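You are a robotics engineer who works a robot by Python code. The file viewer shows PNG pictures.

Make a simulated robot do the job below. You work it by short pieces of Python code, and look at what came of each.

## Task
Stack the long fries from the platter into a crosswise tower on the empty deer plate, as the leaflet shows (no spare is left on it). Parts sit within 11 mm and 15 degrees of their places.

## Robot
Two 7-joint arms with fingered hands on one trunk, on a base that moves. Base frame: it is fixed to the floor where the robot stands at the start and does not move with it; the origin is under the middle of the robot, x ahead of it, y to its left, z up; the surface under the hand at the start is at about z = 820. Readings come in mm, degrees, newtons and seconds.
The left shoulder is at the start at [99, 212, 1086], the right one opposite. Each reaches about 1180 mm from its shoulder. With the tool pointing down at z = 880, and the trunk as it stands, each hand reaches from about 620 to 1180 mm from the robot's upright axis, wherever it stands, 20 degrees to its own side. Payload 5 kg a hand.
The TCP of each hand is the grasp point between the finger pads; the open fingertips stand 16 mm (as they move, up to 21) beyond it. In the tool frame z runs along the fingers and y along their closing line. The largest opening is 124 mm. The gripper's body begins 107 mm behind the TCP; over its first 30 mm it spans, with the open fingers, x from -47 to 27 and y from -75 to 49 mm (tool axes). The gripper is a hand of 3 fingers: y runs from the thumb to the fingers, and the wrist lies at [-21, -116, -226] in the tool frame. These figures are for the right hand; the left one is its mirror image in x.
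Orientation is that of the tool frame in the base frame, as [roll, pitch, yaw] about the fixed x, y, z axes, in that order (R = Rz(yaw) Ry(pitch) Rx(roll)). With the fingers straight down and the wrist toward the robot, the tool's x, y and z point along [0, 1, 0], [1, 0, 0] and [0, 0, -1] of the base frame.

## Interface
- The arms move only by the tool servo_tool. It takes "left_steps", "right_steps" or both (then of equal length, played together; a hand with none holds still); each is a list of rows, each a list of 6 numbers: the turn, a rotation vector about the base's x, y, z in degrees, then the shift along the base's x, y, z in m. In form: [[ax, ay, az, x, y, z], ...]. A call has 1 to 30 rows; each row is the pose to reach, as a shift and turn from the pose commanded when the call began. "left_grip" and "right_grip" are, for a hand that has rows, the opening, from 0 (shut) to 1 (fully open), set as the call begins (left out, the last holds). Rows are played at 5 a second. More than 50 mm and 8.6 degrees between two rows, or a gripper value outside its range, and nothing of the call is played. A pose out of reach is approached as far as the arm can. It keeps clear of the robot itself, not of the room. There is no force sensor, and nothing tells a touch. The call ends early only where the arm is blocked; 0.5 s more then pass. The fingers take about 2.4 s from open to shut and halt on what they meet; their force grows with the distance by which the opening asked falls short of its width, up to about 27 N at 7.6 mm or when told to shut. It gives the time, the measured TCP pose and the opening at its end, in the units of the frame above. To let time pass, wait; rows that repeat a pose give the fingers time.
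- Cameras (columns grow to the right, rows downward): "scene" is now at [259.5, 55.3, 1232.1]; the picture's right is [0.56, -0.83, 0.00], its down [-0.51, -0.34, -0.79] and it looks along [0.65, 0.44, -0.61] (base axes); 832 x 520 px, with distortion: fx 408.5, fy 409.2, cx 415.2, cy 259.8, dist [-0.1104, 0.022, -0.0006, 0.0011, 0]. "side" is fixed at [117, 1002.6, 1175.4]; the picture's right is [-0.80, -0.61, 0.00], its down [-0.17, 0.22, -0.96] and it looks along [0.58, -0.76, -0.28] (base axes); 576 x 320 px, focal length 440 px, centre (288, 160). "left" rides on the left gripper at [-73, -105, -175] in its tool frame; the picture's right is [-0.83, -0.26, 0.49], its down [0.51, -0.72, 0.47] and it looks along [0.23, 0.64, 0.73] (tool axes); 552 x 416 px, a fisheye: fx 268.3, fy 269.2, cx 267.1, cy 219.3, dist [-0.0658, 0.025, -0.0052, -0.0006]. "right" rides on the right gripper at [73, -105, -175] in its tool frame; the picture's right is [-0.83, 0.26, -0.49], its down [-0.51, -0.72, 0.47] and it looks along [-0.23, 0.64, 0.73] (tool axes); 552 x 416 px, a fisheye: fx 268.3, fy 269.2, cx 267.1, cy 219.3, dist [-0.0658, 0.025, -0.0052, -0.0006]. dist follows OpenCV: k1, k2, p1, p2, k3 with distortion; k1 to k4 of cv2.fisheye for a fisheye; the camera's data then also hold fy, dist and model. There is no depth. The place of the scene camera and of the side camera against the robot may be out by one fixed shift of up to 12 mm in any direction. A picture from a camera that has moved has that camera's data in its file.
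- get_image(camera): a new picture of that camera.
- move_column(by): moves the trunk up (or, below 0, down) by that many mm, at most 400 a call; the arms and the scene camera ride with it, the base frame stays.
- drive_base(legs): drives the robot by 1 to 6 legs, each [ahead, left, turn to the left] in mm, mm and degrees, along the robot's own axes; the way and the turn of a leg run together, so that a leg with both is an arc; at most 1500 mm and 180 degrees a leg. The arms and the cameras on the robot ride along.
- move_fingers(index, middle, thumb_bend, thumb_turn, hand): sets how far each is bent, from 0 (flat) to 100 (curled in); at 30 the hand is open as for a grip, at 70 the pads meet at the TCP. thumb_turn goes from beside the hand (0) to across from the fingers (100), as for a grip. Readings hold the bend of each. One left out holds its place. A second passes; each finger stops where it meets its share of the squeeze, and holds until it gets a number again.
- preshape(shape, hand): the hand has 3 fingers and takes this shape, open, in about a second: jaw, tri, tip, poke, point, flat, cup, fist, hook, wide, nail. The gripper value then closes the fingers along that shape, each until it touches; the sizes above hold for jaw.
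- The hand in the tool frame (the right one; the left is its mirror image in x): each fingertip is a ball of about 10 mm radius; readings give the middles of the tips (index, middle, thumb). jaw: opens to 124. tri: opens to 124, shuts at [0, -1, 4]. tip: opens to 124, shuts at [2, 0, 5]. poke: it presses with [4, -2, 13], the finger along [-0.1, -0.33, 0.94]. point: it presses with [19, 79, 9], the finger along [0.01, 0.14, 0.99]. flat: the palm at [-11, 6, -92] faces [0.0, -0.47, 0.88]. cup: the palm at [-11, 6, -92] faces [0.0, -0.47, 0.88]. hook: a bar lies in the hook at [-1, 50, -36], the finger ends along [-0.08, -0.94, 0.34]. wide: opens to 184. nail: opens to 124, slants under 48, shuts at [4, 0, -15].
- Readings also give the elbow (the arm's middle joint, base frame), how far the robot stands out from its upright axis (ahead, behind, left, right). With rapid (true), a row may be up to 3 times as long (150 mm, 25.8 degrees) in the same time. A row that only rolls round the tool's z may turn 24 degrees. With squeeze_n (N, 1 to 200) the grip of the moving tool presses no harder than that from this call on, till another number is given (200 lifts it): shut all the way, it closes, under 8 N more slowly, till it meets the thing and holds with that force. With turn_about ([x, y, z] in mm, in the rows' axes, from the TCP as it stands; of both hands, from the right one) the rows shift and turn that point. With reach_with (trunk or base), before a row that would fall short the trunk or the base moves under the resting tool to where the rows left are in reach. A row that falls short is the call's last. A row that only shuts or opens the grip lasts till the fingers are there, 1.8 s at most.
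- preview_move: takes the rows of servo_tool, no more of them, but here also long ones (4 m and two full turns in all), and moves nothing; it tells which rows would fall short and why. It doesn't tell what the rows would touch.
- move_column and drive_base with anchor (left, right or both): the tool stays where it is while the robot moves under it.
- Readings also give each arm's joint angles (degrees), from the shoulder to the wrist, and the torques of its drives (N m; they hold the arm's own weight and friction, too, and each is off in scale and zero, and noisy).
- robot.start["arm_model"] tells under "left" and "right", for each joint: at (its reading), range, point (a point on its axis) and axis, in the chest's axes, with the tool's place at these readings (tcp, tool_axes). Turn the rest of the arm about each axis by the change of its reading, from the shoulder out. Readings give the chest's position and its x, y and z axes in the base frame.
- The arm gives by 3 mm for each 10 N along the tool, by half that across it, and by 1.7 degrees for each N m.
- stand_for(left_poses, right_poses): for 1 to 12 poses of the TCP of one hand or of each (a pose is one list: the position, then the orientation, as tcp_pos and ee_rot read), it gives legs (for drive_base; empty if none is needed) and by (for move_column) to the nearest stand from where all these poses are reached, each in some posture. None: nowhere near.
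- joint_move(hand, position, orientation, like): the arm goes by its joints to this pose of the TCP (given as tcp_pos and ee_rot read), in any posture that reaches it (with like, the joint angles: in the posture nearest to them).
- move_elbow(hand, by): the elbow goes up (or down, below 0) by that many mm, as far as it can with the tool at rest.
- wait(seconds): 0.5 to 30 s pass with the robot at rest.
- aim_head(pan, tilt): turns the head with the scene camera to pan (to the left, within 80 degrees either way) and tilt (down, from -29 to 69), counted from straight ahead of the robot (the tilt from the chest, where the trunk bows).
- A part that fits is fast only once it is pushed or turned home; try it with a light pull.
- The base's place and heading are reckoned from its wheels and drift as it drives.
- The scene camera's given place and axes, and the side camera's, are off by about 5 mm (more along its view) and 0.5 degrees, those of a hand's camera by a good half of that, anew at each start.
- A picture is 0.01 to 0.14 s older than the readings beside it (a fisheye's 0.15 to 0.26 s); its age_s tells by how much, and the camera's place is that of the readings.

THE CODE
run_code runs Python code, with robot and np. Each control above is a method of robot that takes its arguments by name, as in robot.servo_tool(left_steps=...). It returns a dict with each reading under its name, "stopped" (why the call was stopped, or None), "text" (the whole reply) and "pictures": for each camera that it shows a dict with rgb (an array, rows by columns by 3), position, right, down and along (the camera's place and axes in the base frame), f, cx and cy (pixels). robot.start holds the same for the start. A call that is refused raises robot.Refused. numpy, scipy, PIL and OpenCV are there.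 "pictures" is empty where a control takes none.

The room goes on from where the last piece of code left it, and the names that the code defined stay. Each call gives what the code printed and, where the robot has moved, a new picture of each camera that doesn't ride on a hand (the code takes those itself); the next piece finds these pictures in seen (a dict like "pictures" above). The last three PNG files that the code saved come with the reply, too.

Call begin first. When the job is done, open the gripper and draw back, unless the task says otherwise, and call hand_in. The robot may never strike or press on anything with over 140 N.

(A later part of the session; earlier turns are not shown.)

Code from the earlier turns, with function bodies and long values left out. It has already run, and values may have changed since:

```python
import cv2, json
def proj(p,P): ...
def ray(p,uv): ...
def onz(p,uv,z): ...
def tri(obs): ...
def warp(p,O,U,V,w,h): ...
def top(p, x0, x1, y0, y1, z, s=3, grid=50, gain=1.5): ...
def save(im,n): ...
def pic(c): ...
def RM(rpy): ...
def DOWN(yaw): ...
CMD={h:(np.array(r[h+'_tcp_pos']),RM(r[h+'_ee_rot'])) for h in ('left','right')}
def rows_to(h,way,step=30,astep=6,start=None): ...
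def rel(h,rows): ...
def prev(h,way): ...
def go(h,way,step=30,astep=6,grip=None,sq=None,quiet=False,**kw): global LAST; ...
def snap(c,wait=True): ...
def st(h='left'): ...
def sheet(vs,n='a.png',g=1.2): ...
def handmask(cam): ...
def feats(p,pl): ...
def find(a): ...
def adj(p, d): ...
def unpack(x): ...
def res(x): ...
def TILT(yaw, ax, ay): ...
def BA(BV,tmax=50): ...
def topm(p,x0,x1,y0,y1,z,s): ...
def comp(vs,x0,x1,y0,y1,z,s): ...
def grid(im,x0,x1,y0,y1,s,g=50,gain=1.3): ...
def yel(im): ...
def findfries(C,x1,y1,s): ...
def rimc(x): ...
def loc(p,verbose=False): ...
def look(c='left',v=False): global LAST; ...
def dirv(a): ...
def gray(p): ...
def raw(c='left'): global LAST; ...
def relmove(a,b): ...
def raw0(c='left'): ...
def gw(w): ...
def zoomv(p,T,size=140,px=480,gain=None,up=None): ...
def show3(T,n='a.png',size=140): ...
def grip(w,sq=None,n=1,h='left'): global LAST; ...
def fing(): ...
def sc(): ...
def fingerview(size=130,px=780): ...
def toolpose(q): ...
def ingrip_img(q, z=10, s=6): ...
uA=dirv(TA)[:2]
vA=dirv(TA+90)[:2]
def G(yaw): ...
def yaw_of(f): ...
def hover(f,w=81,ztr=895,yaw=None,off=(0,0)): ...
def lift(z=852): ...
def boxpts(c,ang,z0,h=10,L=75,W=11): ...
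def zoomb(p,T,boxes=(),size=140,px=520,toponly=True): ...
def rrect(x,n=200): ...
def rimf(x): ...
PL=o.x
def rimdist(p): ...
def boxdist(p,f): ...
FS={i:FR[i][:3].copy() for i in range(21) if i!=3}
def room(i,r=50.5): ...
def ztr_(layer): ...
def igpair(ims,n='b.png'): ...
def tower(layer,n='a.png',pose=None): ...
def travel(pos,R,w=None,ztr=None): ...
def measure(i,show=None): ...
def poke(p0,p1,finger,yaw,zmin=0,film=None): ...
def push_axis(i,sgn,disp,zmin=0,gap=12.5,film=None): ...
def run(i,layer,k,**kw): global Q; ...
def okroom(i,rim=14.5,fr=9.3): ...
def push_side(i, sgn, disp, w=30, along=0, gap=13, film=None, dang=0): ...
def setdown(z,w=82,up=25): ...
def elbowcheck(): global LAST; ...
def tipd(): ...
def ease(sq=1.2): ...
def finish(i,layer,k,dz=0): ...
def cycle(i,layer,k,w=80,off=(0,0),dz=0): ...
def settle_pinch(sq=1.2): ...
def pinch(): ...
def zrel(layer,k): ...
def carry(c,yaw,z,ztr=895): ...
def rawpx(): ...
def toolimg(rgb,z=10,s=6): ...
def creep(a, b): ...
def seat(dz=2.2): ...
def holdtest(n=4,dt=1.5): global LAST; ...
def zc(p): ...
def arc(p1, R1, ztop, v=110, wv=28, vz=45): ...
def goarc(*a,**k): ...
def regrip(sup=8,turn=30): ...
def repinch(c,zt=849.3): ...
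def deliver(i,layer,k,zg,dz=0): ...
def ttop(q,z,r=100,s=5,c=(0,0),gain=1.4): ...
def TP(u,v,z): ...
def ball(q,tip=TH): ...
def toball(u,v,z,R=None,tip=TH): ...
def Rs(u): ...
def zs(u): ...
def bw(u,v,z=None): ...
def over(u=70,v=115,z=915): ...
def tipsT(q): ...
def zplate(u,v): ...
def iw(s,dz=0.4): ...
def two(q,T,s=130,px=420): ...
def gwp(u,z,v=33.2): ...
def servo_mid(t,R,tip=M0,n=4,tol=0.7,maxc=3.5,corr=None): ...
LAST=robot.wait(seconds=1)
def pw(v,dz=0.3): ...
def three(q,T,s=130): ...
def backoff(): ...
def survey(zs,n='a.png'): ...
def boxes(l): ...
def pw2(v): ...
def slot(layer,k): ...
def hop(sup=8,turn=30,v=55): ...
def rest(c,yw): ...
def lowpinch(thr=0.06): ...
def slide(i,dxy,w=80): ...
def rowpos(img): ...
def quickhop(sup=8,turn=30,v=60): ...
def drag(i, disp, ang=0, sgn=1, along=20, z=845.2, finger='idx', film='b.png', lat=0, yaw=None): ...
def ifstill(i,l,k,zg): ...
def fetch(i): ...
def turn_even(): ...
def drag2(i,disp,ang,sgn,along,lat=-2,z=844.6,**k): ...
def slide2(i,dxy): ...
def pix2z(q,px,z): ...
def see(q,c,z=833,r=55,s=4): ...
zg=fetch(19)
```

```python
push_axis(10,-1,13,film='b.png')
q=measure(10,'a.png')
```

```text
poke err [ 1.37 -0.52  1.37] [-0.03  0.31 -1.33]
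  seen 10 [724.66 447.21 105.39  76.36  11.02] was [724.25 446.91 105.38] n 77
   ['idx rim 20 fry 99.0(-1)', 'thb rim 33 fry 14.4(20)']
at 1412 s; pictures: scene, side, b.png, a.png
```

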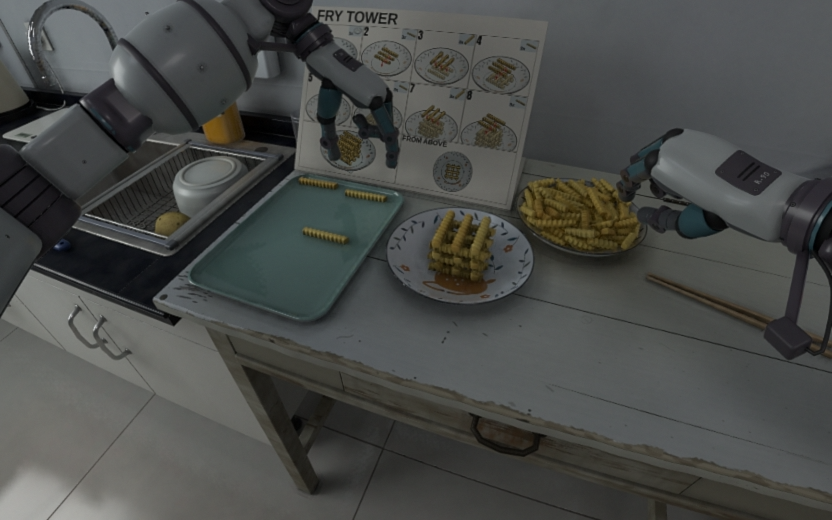

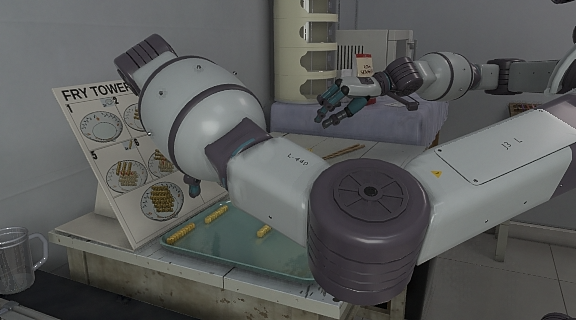

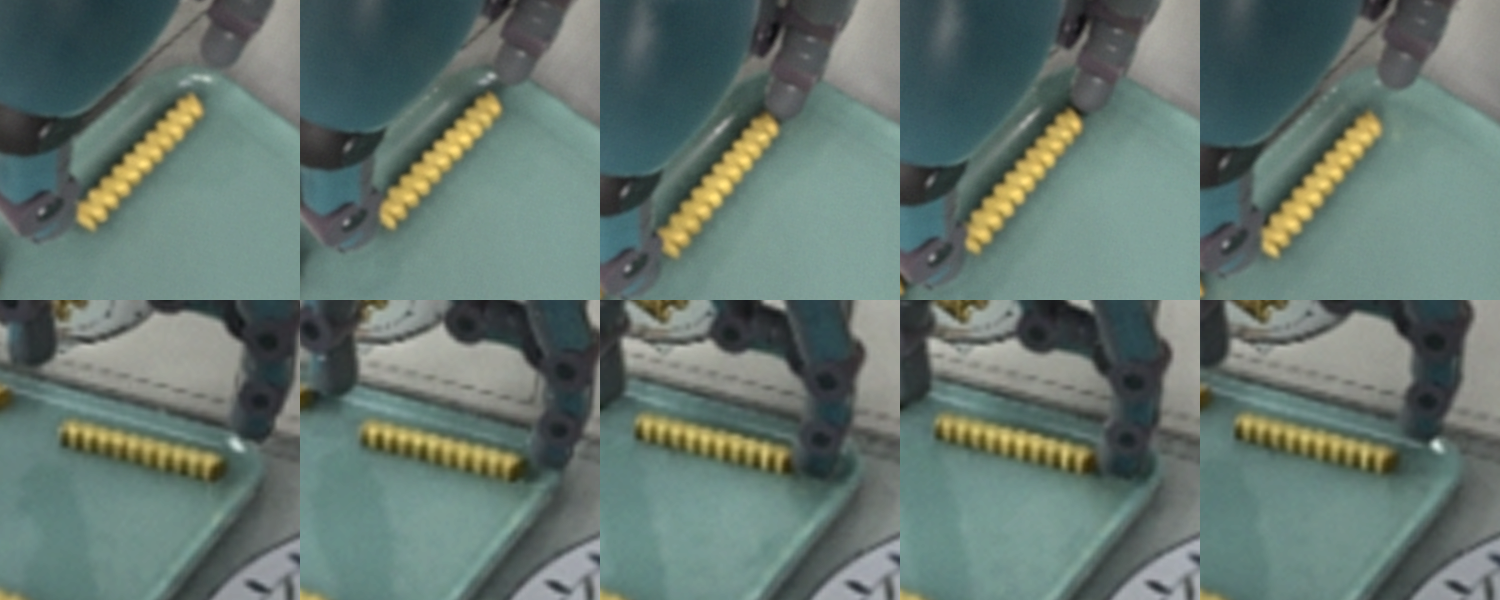

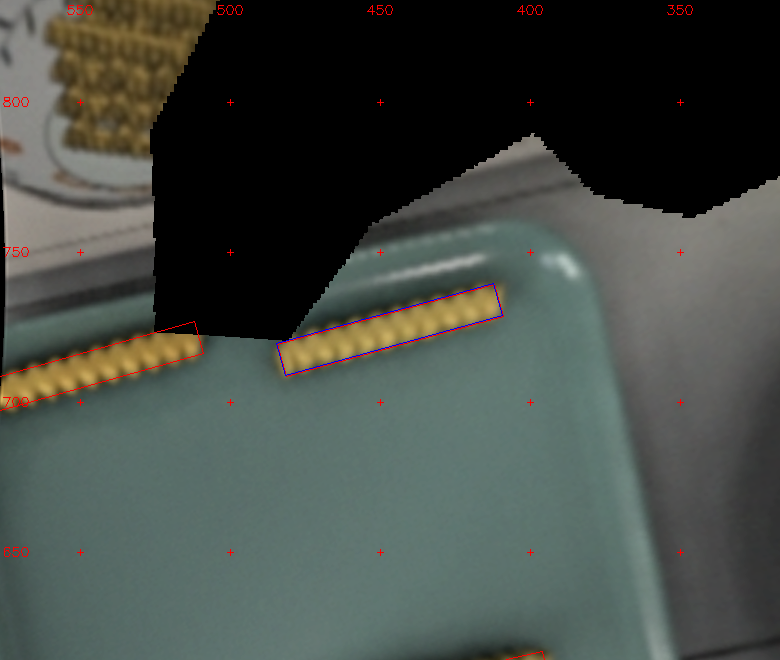

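```python
slide2(10,-uA*60+vA*12)
rp=rowpos(rawpx());print(rp,tipd())
zg=quickhop() if np.abs(rp).max()<1.8 else None;print(zg)
```

```text
slide tips 92.3 92.3 [662.7, 445.9, 841.6] [np.float64(1.42), np.float64(0.79)]
[np.float64(1.52), np.float64(0.91)] 103.2
  seat z 841.1 -> 839.9 w 70.2 -> 70.1 tips 91.6
  top [604.2, 430.7, 855.2] w 70.1 70.2 tips 91.6
  rest z [603.7, 429.7, 850.9]
   t 1437.1 w 70.9 [-0.07  0.03 -0.02  0.  ]
  regrip z 849.2 tips 93.2 w 70.9 lift shift [-0.37 -0.04 -0.74 -0.23]
849.2
at 1437 s; pictures: scene, side, a.png, b.png
```

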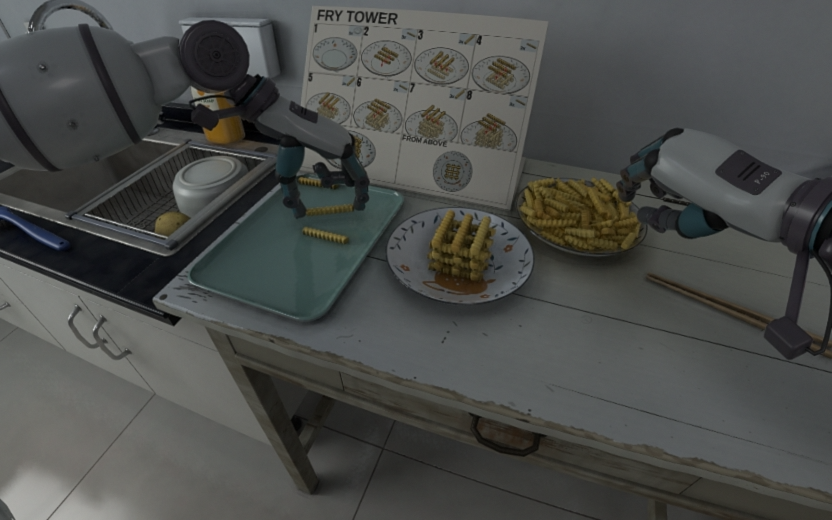

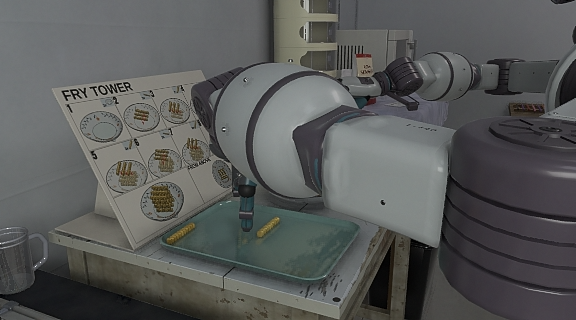

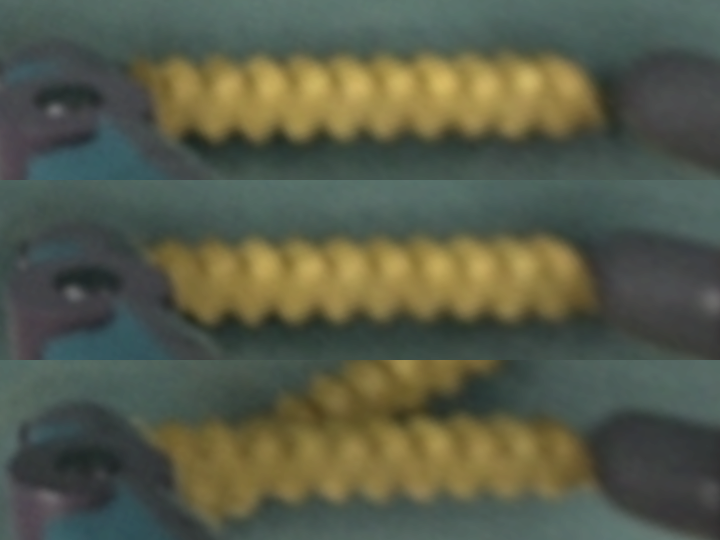

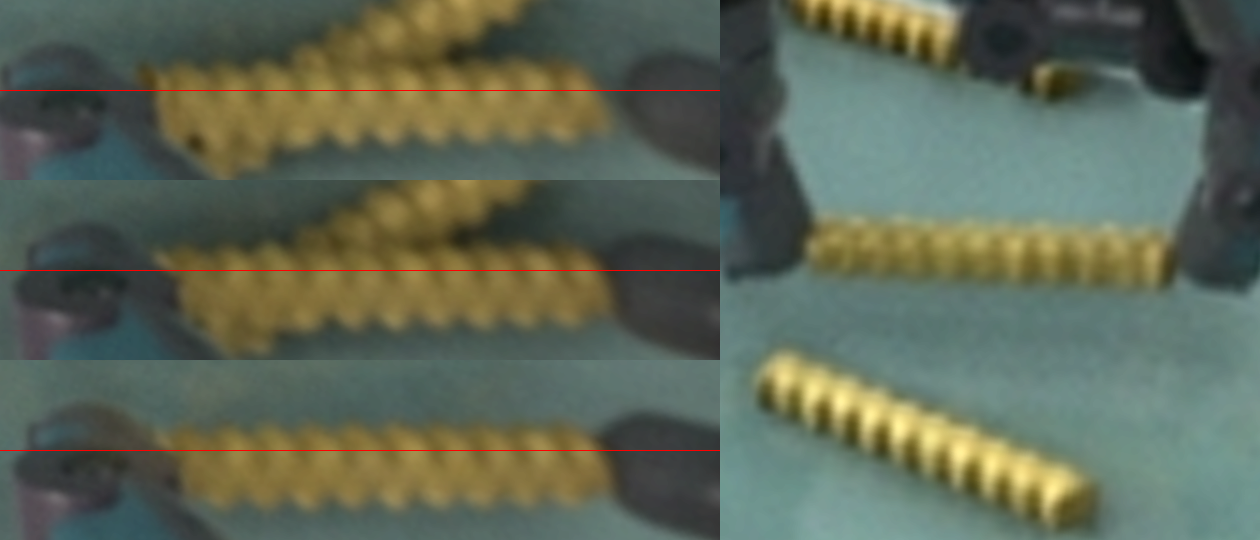

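```python
Q=ifstill(10,7,1,zg)
```

```text
t 1439.6 w 70.9 [-0.06  0.01  0.    0.01]
  over [685.7, 233.1, 903.5] w 70.9 1445.1
  down [685.3, 234.0, 900.3] cmd [685.3  233.08 900.  ] w 70.8 1446.1
True
at 1452 s; pictures: scene, side, c.png, a.png
```

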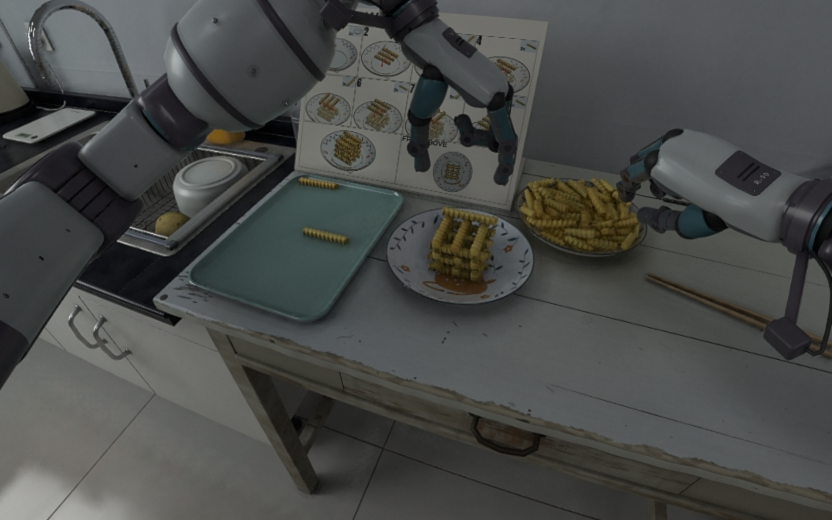

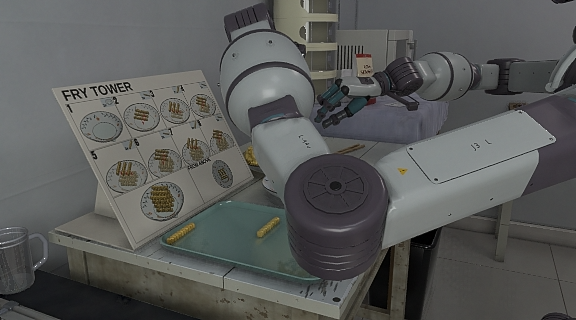

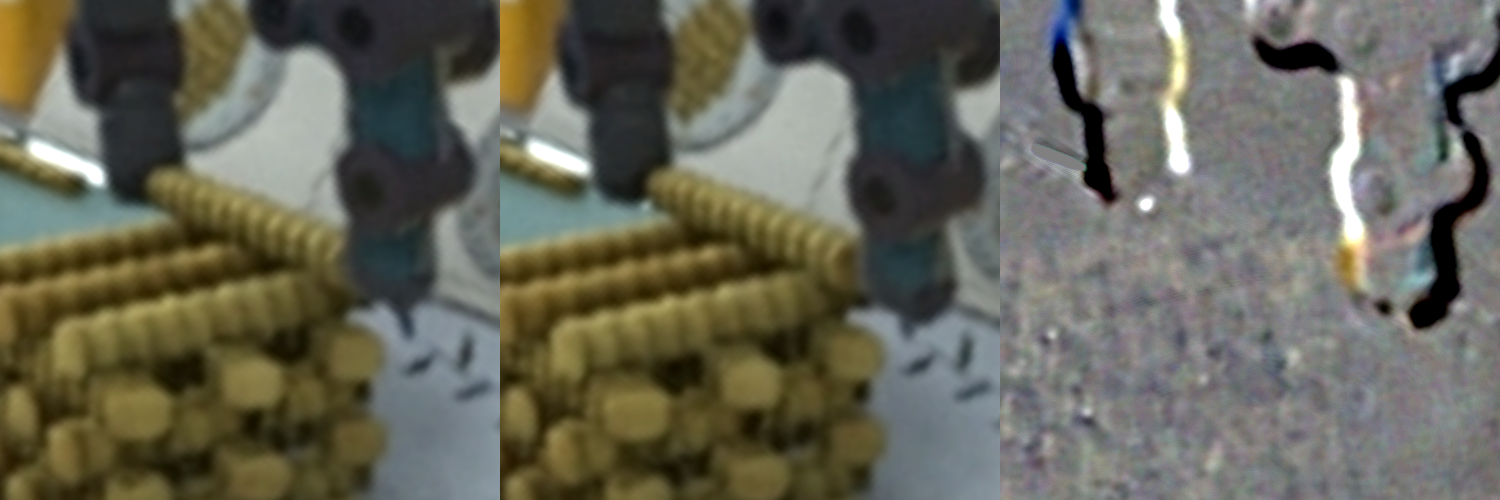

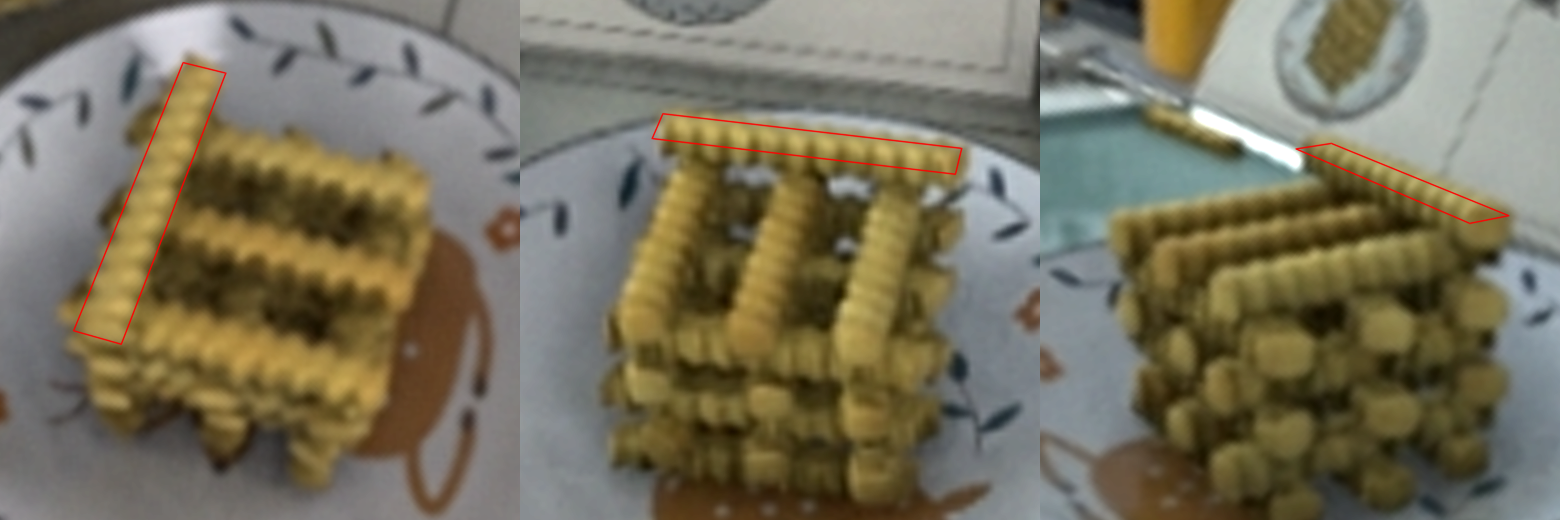

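```python
print(LAST['left_elbow'],PL)
if LAST['left_elbow'][2]<1030: LAST=robot.move_elbow(hand='left',by=50);print(LAST['left_elbow'])
f=FS[20];yw=yaw_of(f);n=dirv(yw)[:2];d=dirv(yw-90)[:2]
for a in (-10,0,10,20): print(a,[round(rimdist(f[:2]+d*a+n*l),1) for l in (0,9,11,13)])
travel(np.r_[f[:2]+d*45,905],G(yw),w=80);q=look('left');print(see(q,f),f)
im=grid(comp([q],f[0]-110,f[0]+110,f[1]-130,f[1]+130,833,3),f[0]-110,f[0]+110,f[1]-130,f[1]+130,3)
B=boxpts(f,f[2],0)[:4];cv2.polylines(im,[np.round(np.c_[(f[1]+130-B[:,1])*3,(f[0]+110-B[:,0])*3]).astype(np.int32)],True,(255,0,0),1);save(im,'a.png')
```

```text
[364.0, 592.8, 969.4] [593.26 460.91  12.03 155.51 112.56  32.36 832.61]
[352.3, 614.3, 1021.7]
-10 [np.float64(22.2), np.float64(13.2), np.float64(11.2), np.float64(9.3)]
0 [np.float64(21.6), np.float64(12.6), np.float64(10.6), np.float64(8.6)]
10 [np.float64(21.0), np.float64(12.0), np.float64(10.0), np.float64(8.0)]
20 [np.float64(20.4), np.float64(11.4), np.float64(9.4), np.float64(7.4)]
[707.49 557.73 100.34  51.75   8.66] [711.84 546.9  105.56]
at 1456 s; pictures: scene, side, a.png
```

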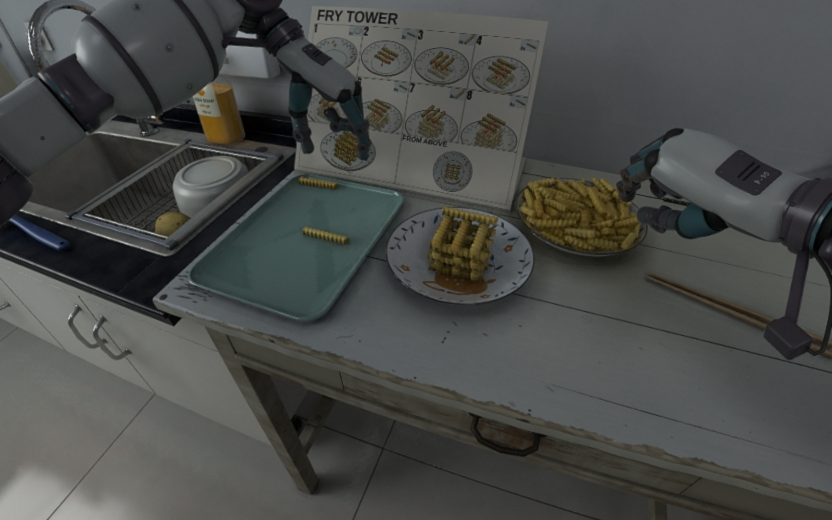

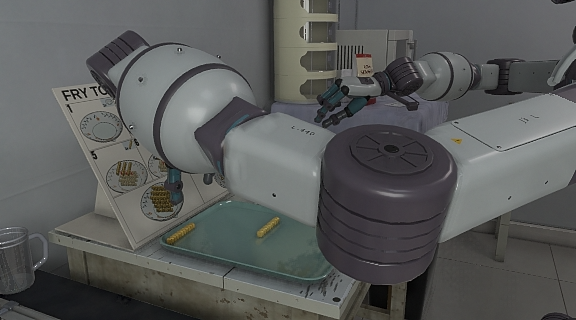

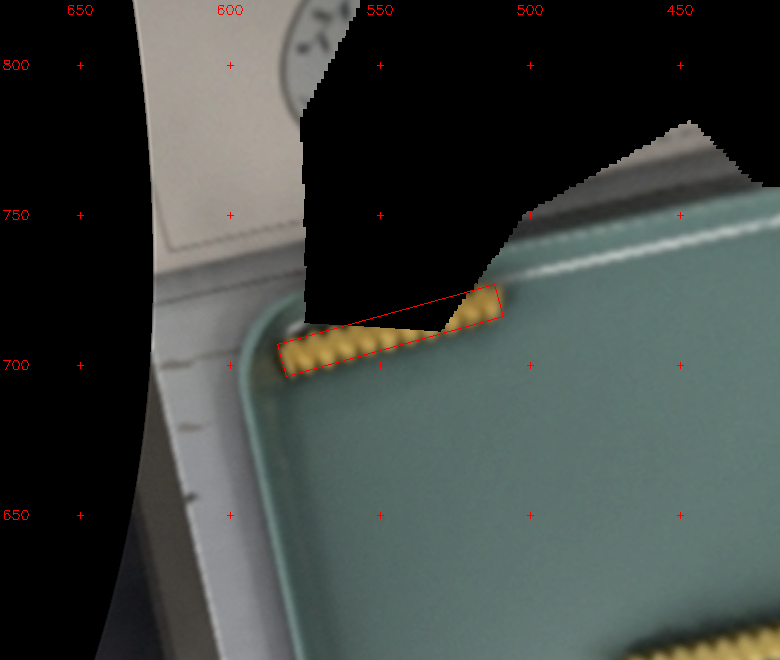

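```python
q=drag2(20,44,-50,1,-4,lat=12.5,z=843.2)
```

```text
drag err [0.37 1.58 0.47] [-0.83  0.98  0.87] [ 0.45  1.67 -0.13]
  was [711.84 546.9  105.56] now [687.79 536.08  92.65  75.28  12.14]
  now [688.06 535.7   93.05  75.37  11.27]
  seen 20 [688.06 535.7   93.05   0.     0.  ] was [688.06 535.7   93.05] n 1
Traceback (most recent call last):
  File "code133", line 1, in <module>
    q=drag2(20,44,-50,1,-4,lat=12.5,z=843.2)
  File "code118", line 9, in drag2
    return measure(i,'a.png')
  File "code40", line 35, in measure
    if not(72<g[3]<80 and g[4]<13 and np.linalg.norm(g[:2]-f[:2])<12): raise RuntimeError('fry not seen whole')
                                                                       ^^^^^^^^^^^^^^^^^^^^^^^^^^^^^^^^^^^^^^^^
RuntimeError: fry not seen whole
at 1471 s; pictures: scene, side, b.png, a.png
```

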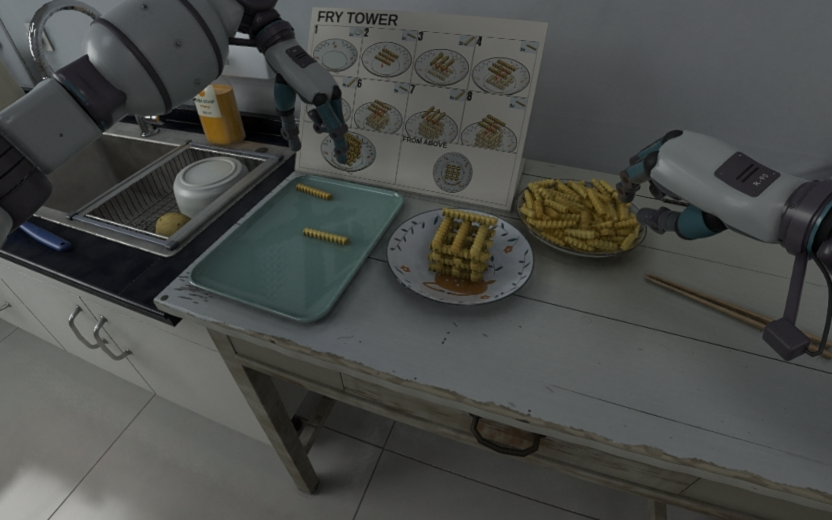

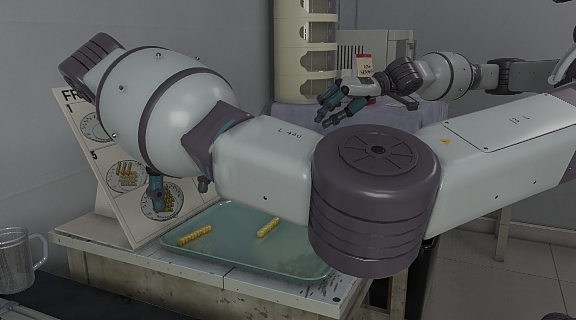

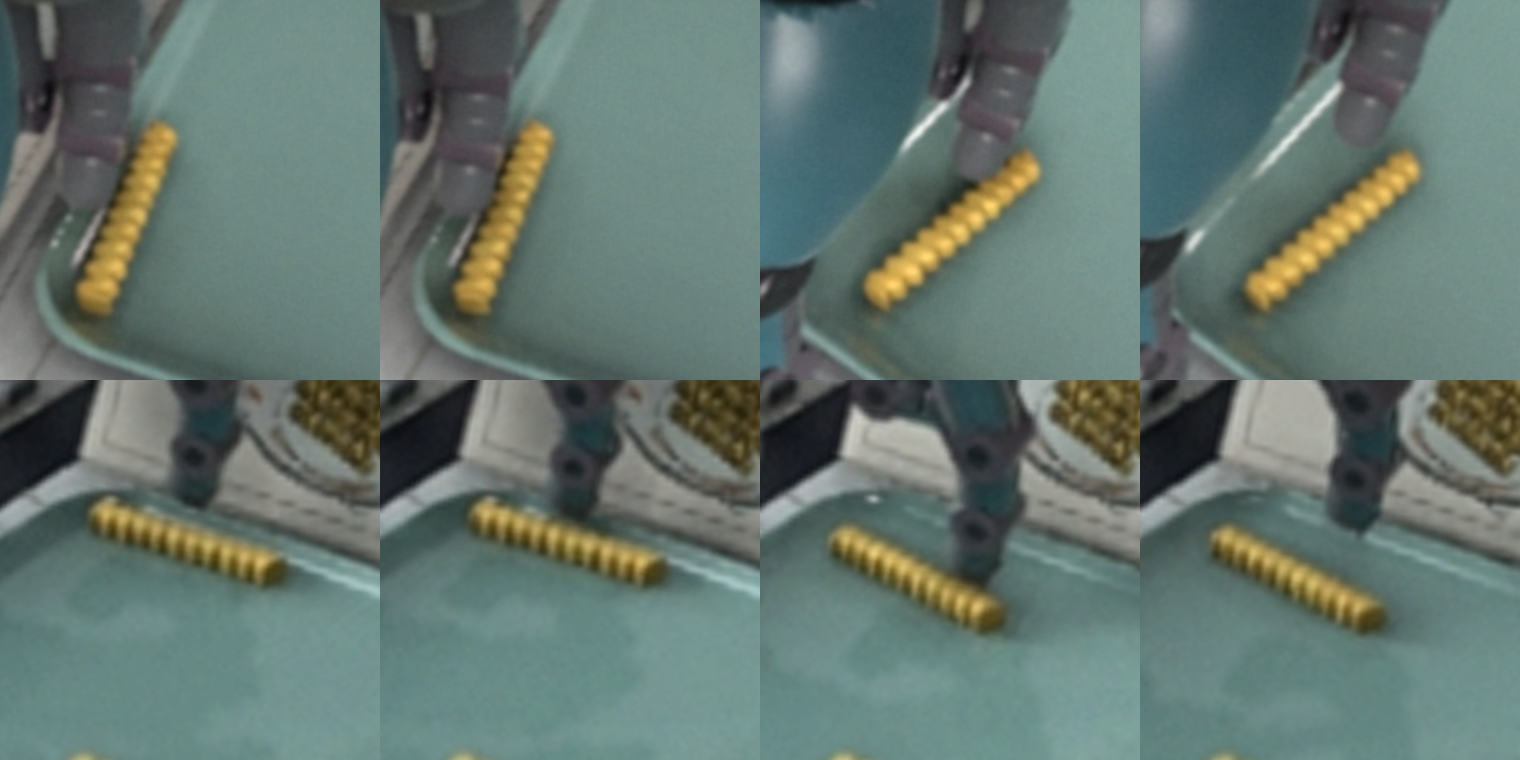

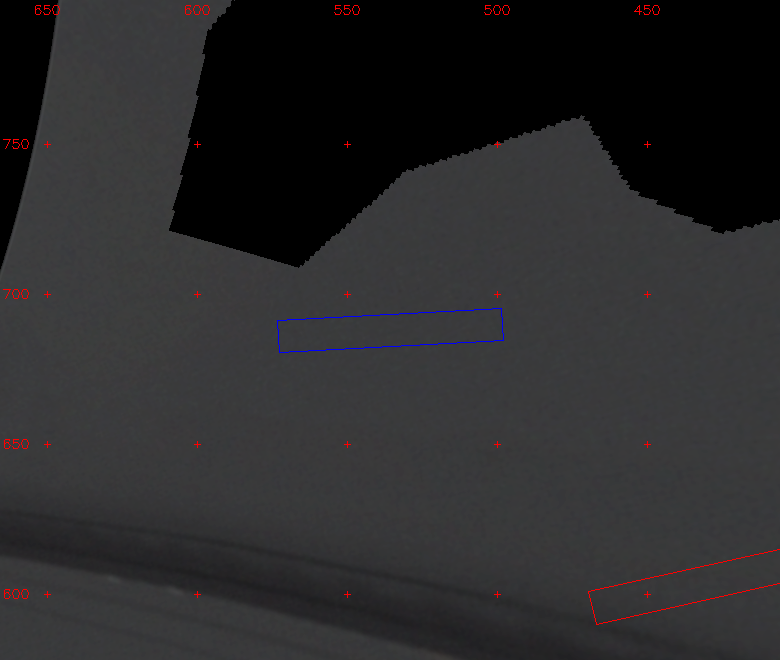

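```python
a=rawpx(); print(LAST['left_elbow'],LAST['left_tcp_pos'],[ (k,LAST[k]) for k in LAST if 'left' in k and 'joint' in k])
go('left',[((700,520,905),G(22),20)]);LAST=robot.move_elbow(hand='left',by=50);print(LAST['left_elbow'],LAST['left_tcp_pos'],LAST['stopped'])
b=rawpx()
f=FS[20];q=look('left');g=see(q,f);print(g,f)
ga=a['rgb'] if isinstance(a,dict) else a;gb=b['rgb'] if isinstance(b,dict) else b
save(np.hstack([ga,gb]),'a.png')
```

```text
[295.0, 644.5, 1021.2] [714.5, 536.0, 900.7] [('left_joint angles', [102.4, 67.6, -50.1, 75.5, 114.5, -97.6, -76.2]), ('left_joint torques', [32.48, 18.22, 13.41, 4.35, 0.53, 0.1, 0.25])]
left [699.9, 520.5, 904.7] [179.0, -0.2, 22.1] err [-0.1  0.5 -0.3] w 79.6
[236.1, 671.4, 1084.3] [700.8, 521.5, 904.7] None
[686.79 534.87  96.54  74.32   8.91] [688.06 535.7   93.05]
at 1475 s; pictures: scene, side, a.png
```

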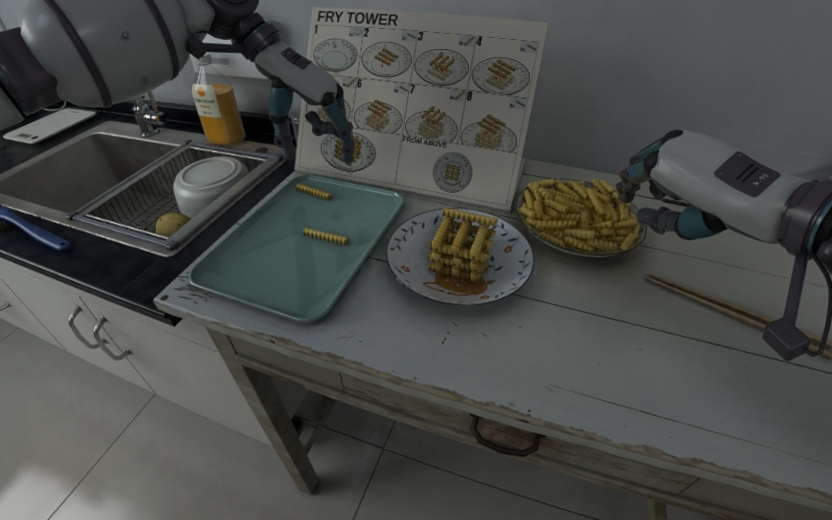

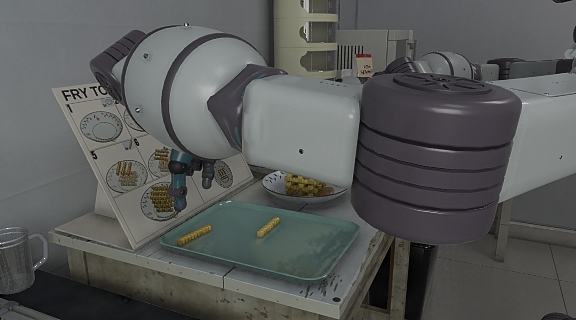

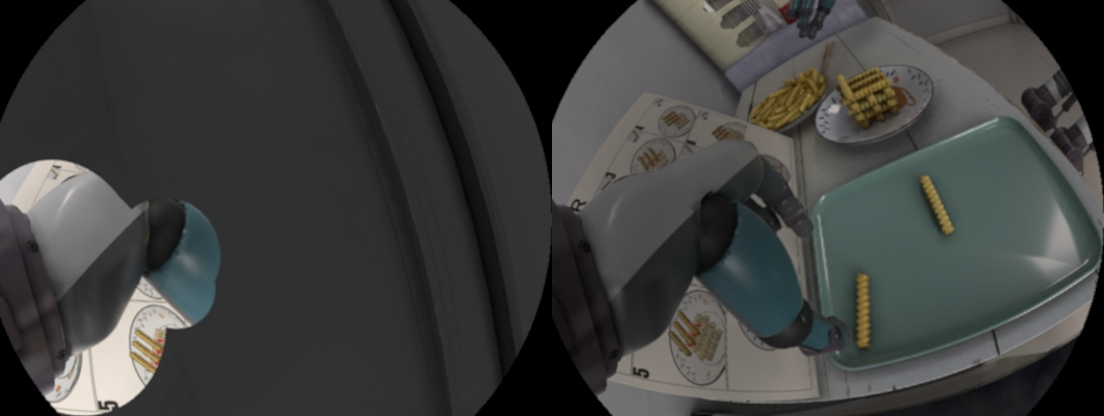

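```python
FS[20]=np.array([688.0,535.7,93.0]);print(room(20))
drag(20,38,ang=-42,sgn=1,along=-17,lat=13.5,z=841.5,yaw=16)
c=np.array([668,522]);travel(np.r_[c+dirv(16)[:2]*38,900],G(16),w=80);q=look('left');g=see(q,np.r_[c,100],r=70);print(g,q['n'])
FS[20]=g[:3].copy();print(room(20),LAST['left_elbow'])
```

```text
['idx rim 55 fry 91.0(8)', 'thb rim 9 fry 99.0(-1)']
  drag err [-0.85  0.91 -0.23] [ 0.35  0.21 -0.13] [-0.74  1.74  0.37]
  was [688.  535.7  93. ] now [664.28 524.92  92.91  76.57  11.92]
[664.87 524.36  92.94  75.69  11.06] 52
['idx rim 80 fry 65.9(8)', 'thb rim 16 fry 99.0(-1)'] [250.6, 664.9, 1081.6]
at 1487 s; pictures: scene, side, b.png
```

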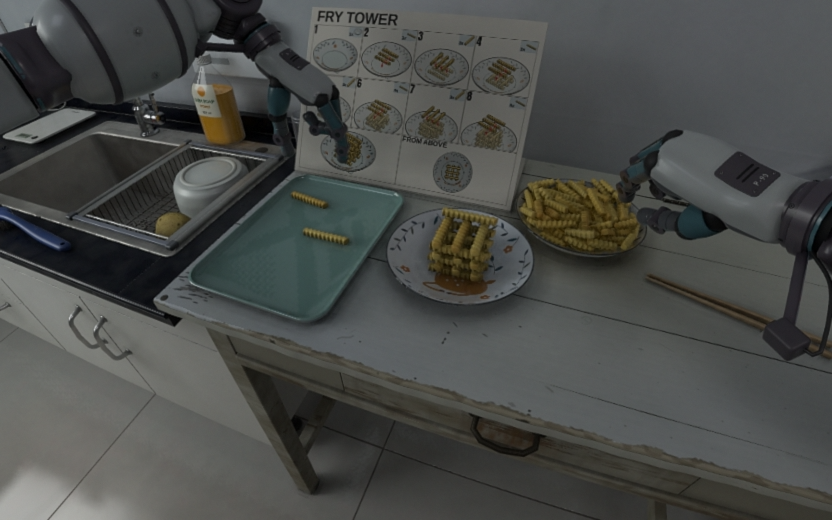

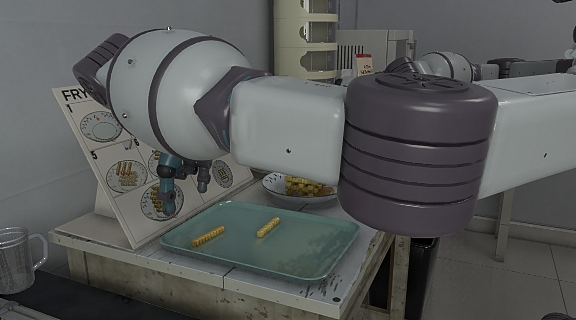

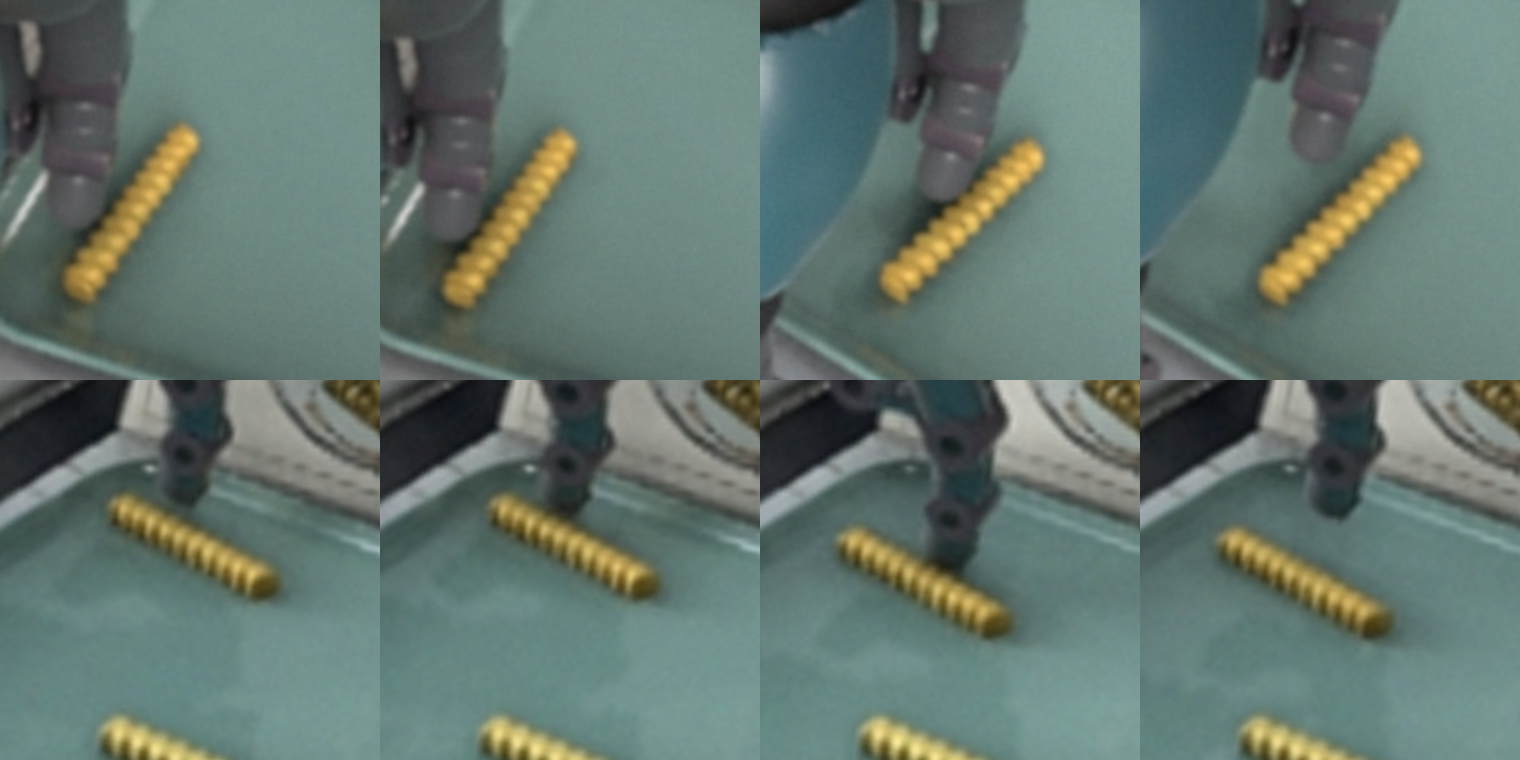

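```python
f=FS[20];yw=yaw_of(f);n=dirv(yw)[:2];d=dirv(yw-90)[:2]
hover(f,w=80,off=d*1.0+n*0.5)
c=CMD['left'][0][:2].copy()
go('left',[((*c,847),None,4),((*c,842.2),None,1.3)],quiet=True);print(LAST['left_tcp_pos'],CMD['left'][0],LAST['left_elbow']);i0=rawpx()
grip(60,1.2,n=7);print(tipd(),LAST['left_gripper_width']);i2=rawpx()
t=np.array([655,474.])
if 86<tipd()<96.5:
    go('left',[((*(c+d*8),842.2),None,2),((*t,842),G(17),4)],astep=2,quiet=True);print(tipd(),LAST['left_gripper_width']);i3=rawpx()
    grip(80,n=4);go('left',[((*t,848),None,3),((*t,868),None,10)],quiet=True)
    FS[20]=np.r_[t,107]
    save(np.vstack([np.clip(toolimg(x)[0:260]*1.5,0,255).astype(np.uint8) for x in (i0,i2,i3)]),'b.png')
    q=measure(20,'a.png')
```

```text
[666.4, 522.7, 843.5] [665.02 522.59 842.2 ] [237.2, 670.0, 1069.4]
91.0 69.0
90.30000000000001 69.0
  seen 20 [655.11 475.11 107.07  76.82  10.86] was [655. 474. 107.] n 67
   ['idx rim 63 fry 58.1(8)', 'thb rim 61 fry 66.7(8)']
at 1501 s; pictures: scene, side, b.png, a.png
```

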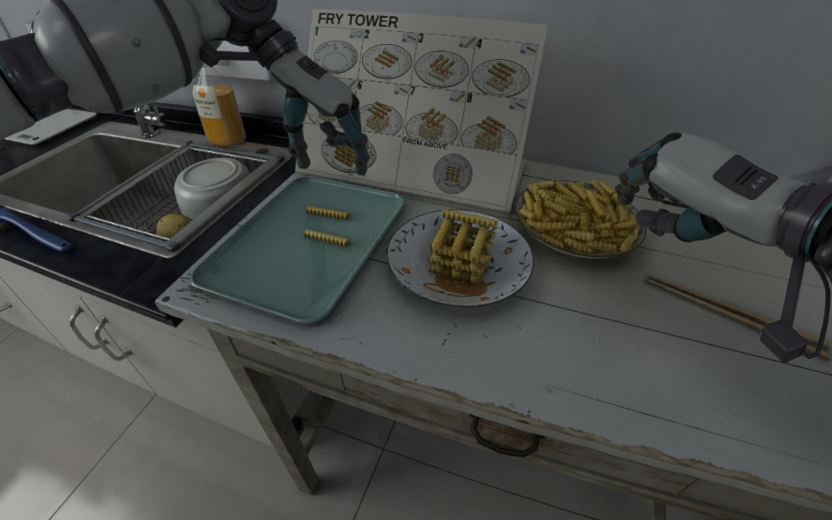

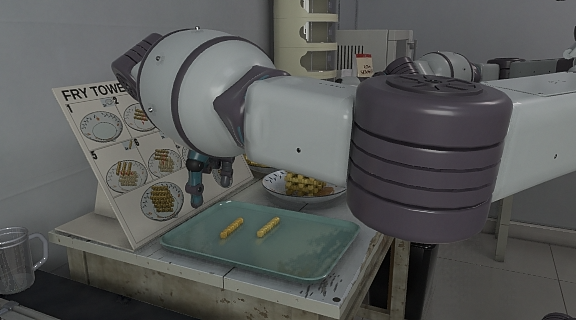

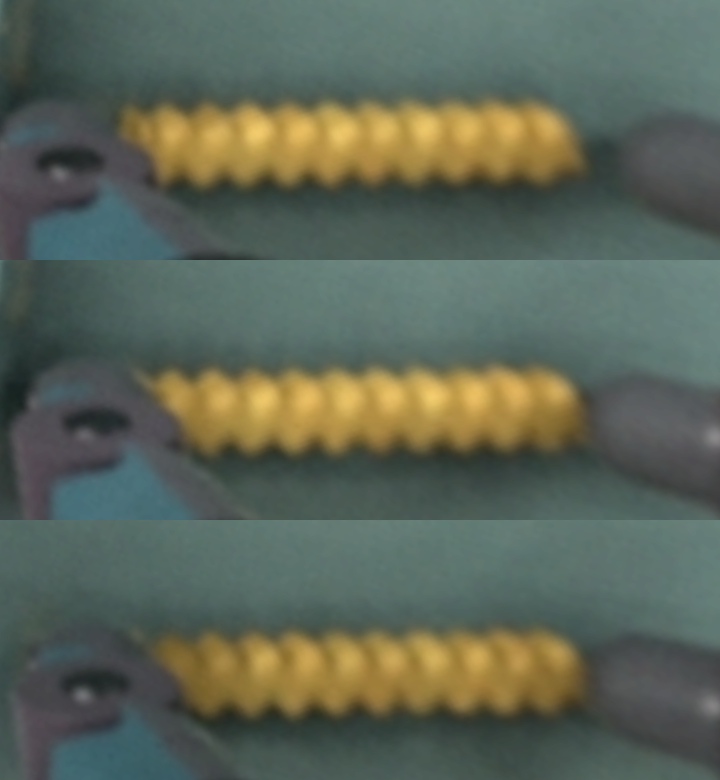

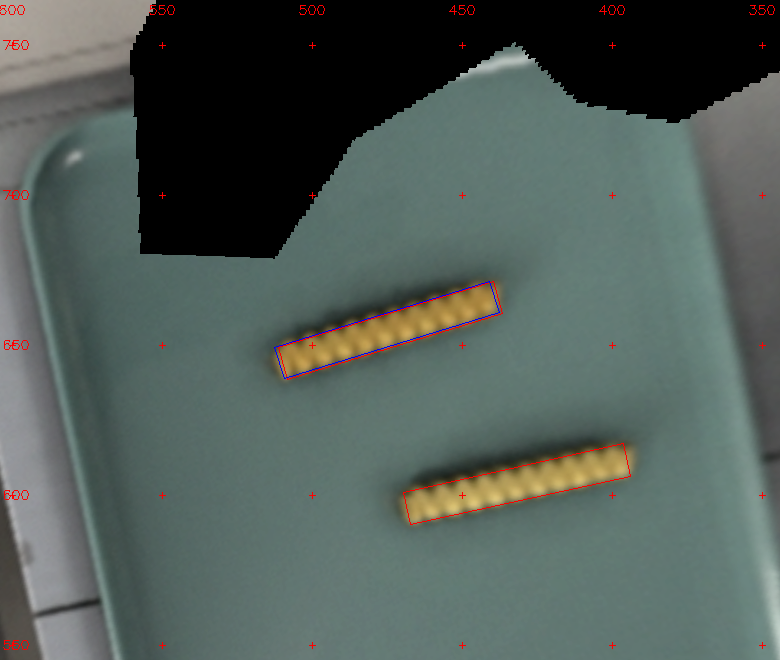

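```python
zg=fetch(20);print(zg,LAST['left_elbow'])
```

```text
seat z 840.7 -> 840.4 w 70.2 -> 70.2 tips 93.3
  top [604.9, 430.1, 855.1] w 70.2 70.2 tips 91.6
  rest z [604.4, 430.8, 851.9]
   t 1520.1 w 69.9 [ 0.23  0.01 -0.06 -0.01]
  regrip z 849.5 tips 92.1 w 69.9 lift shift [-0.2  -0.18 -0.91 -0.18]
849.5 [156.9, 689.2, 1078.5]
at 1520 s; pictures: scene, side, a.png, b.png
```

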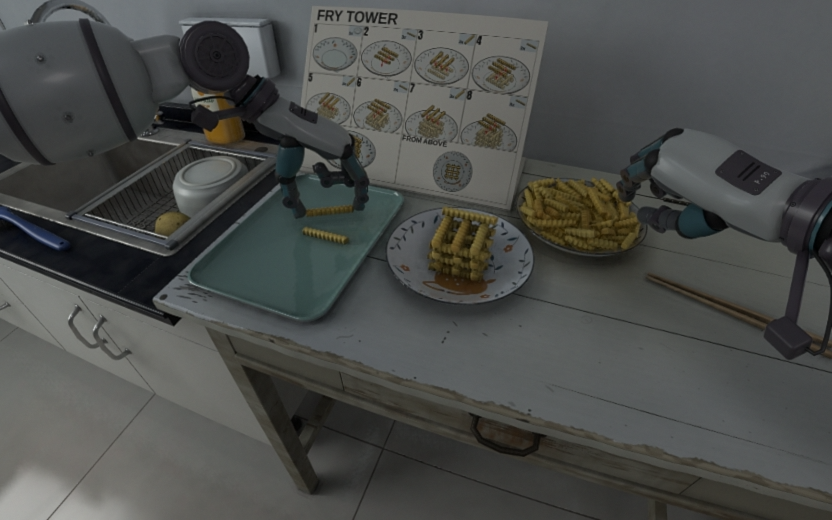

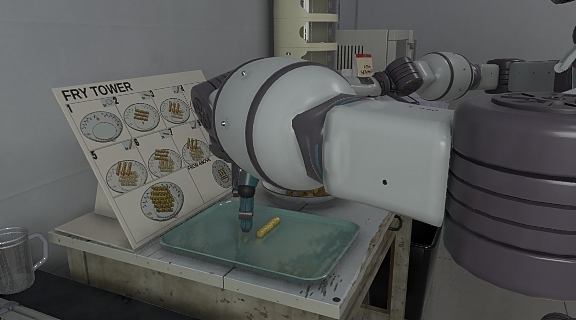

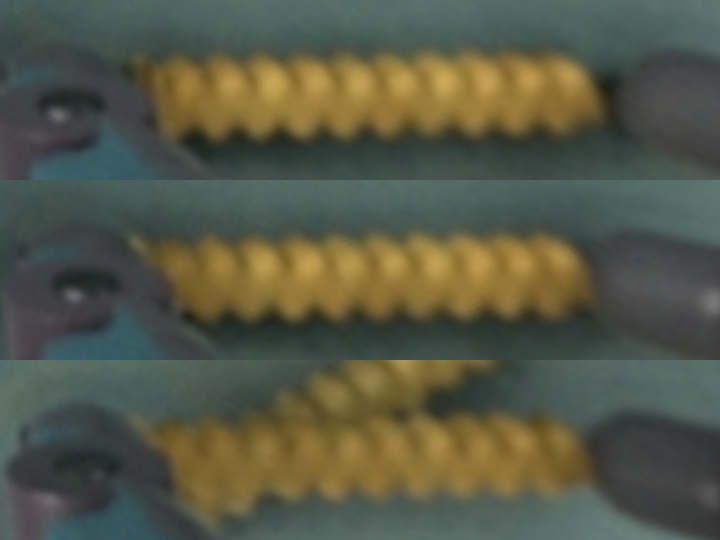

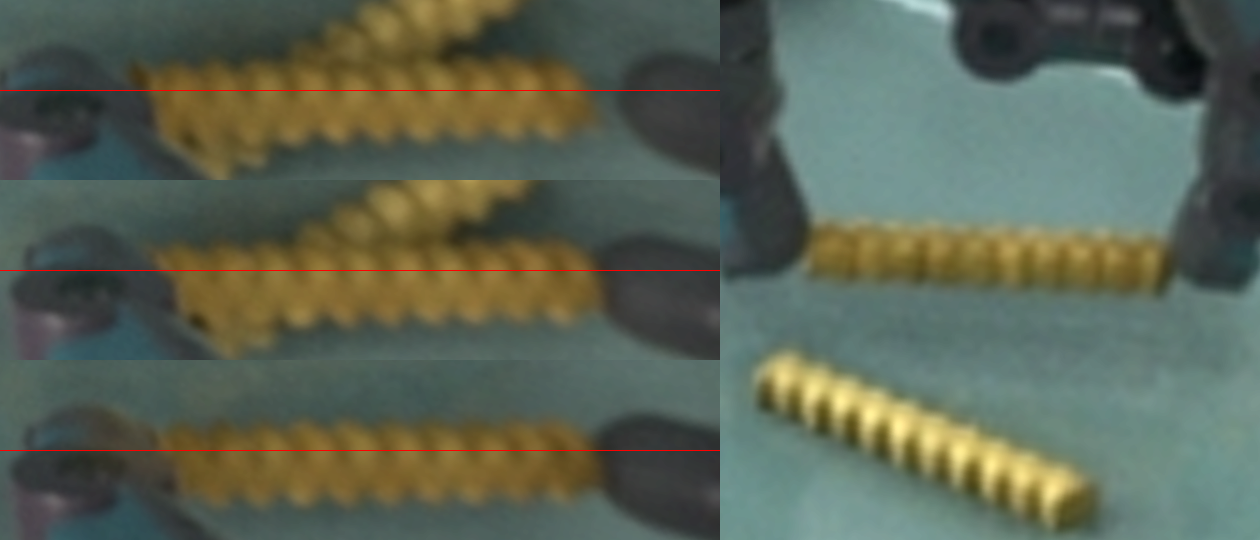

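```python
a,b=holdtest(3,2.0)
if np.abs(creep(a,b)).max()<0.2 and tipd()>90.5:
    print(deliver(20,7,-1,849.3)); Q=tower(7); print(LAST['left_elbow'])
```

```text
t 1522.6 w 69.9 [-0.08 -0.02  0.08  0.04]
   t 1524.6 w 69.9 [ 0.07 -0.    0.03 -0.02]
   t 1526.6 w 69.9 [0.01 0.   0.08 0.02]
  over [635.3, 221.6, 904.1] w 69.9 1531.8
  down [634.7, 222.7, 900.3] cmd [634.57 221.65 900.1 ] w 69.5 1532.9
True
[335.1, 628.6, 1076.3]
at 1539 s; pictures: scene, side, c.png, a.png
```

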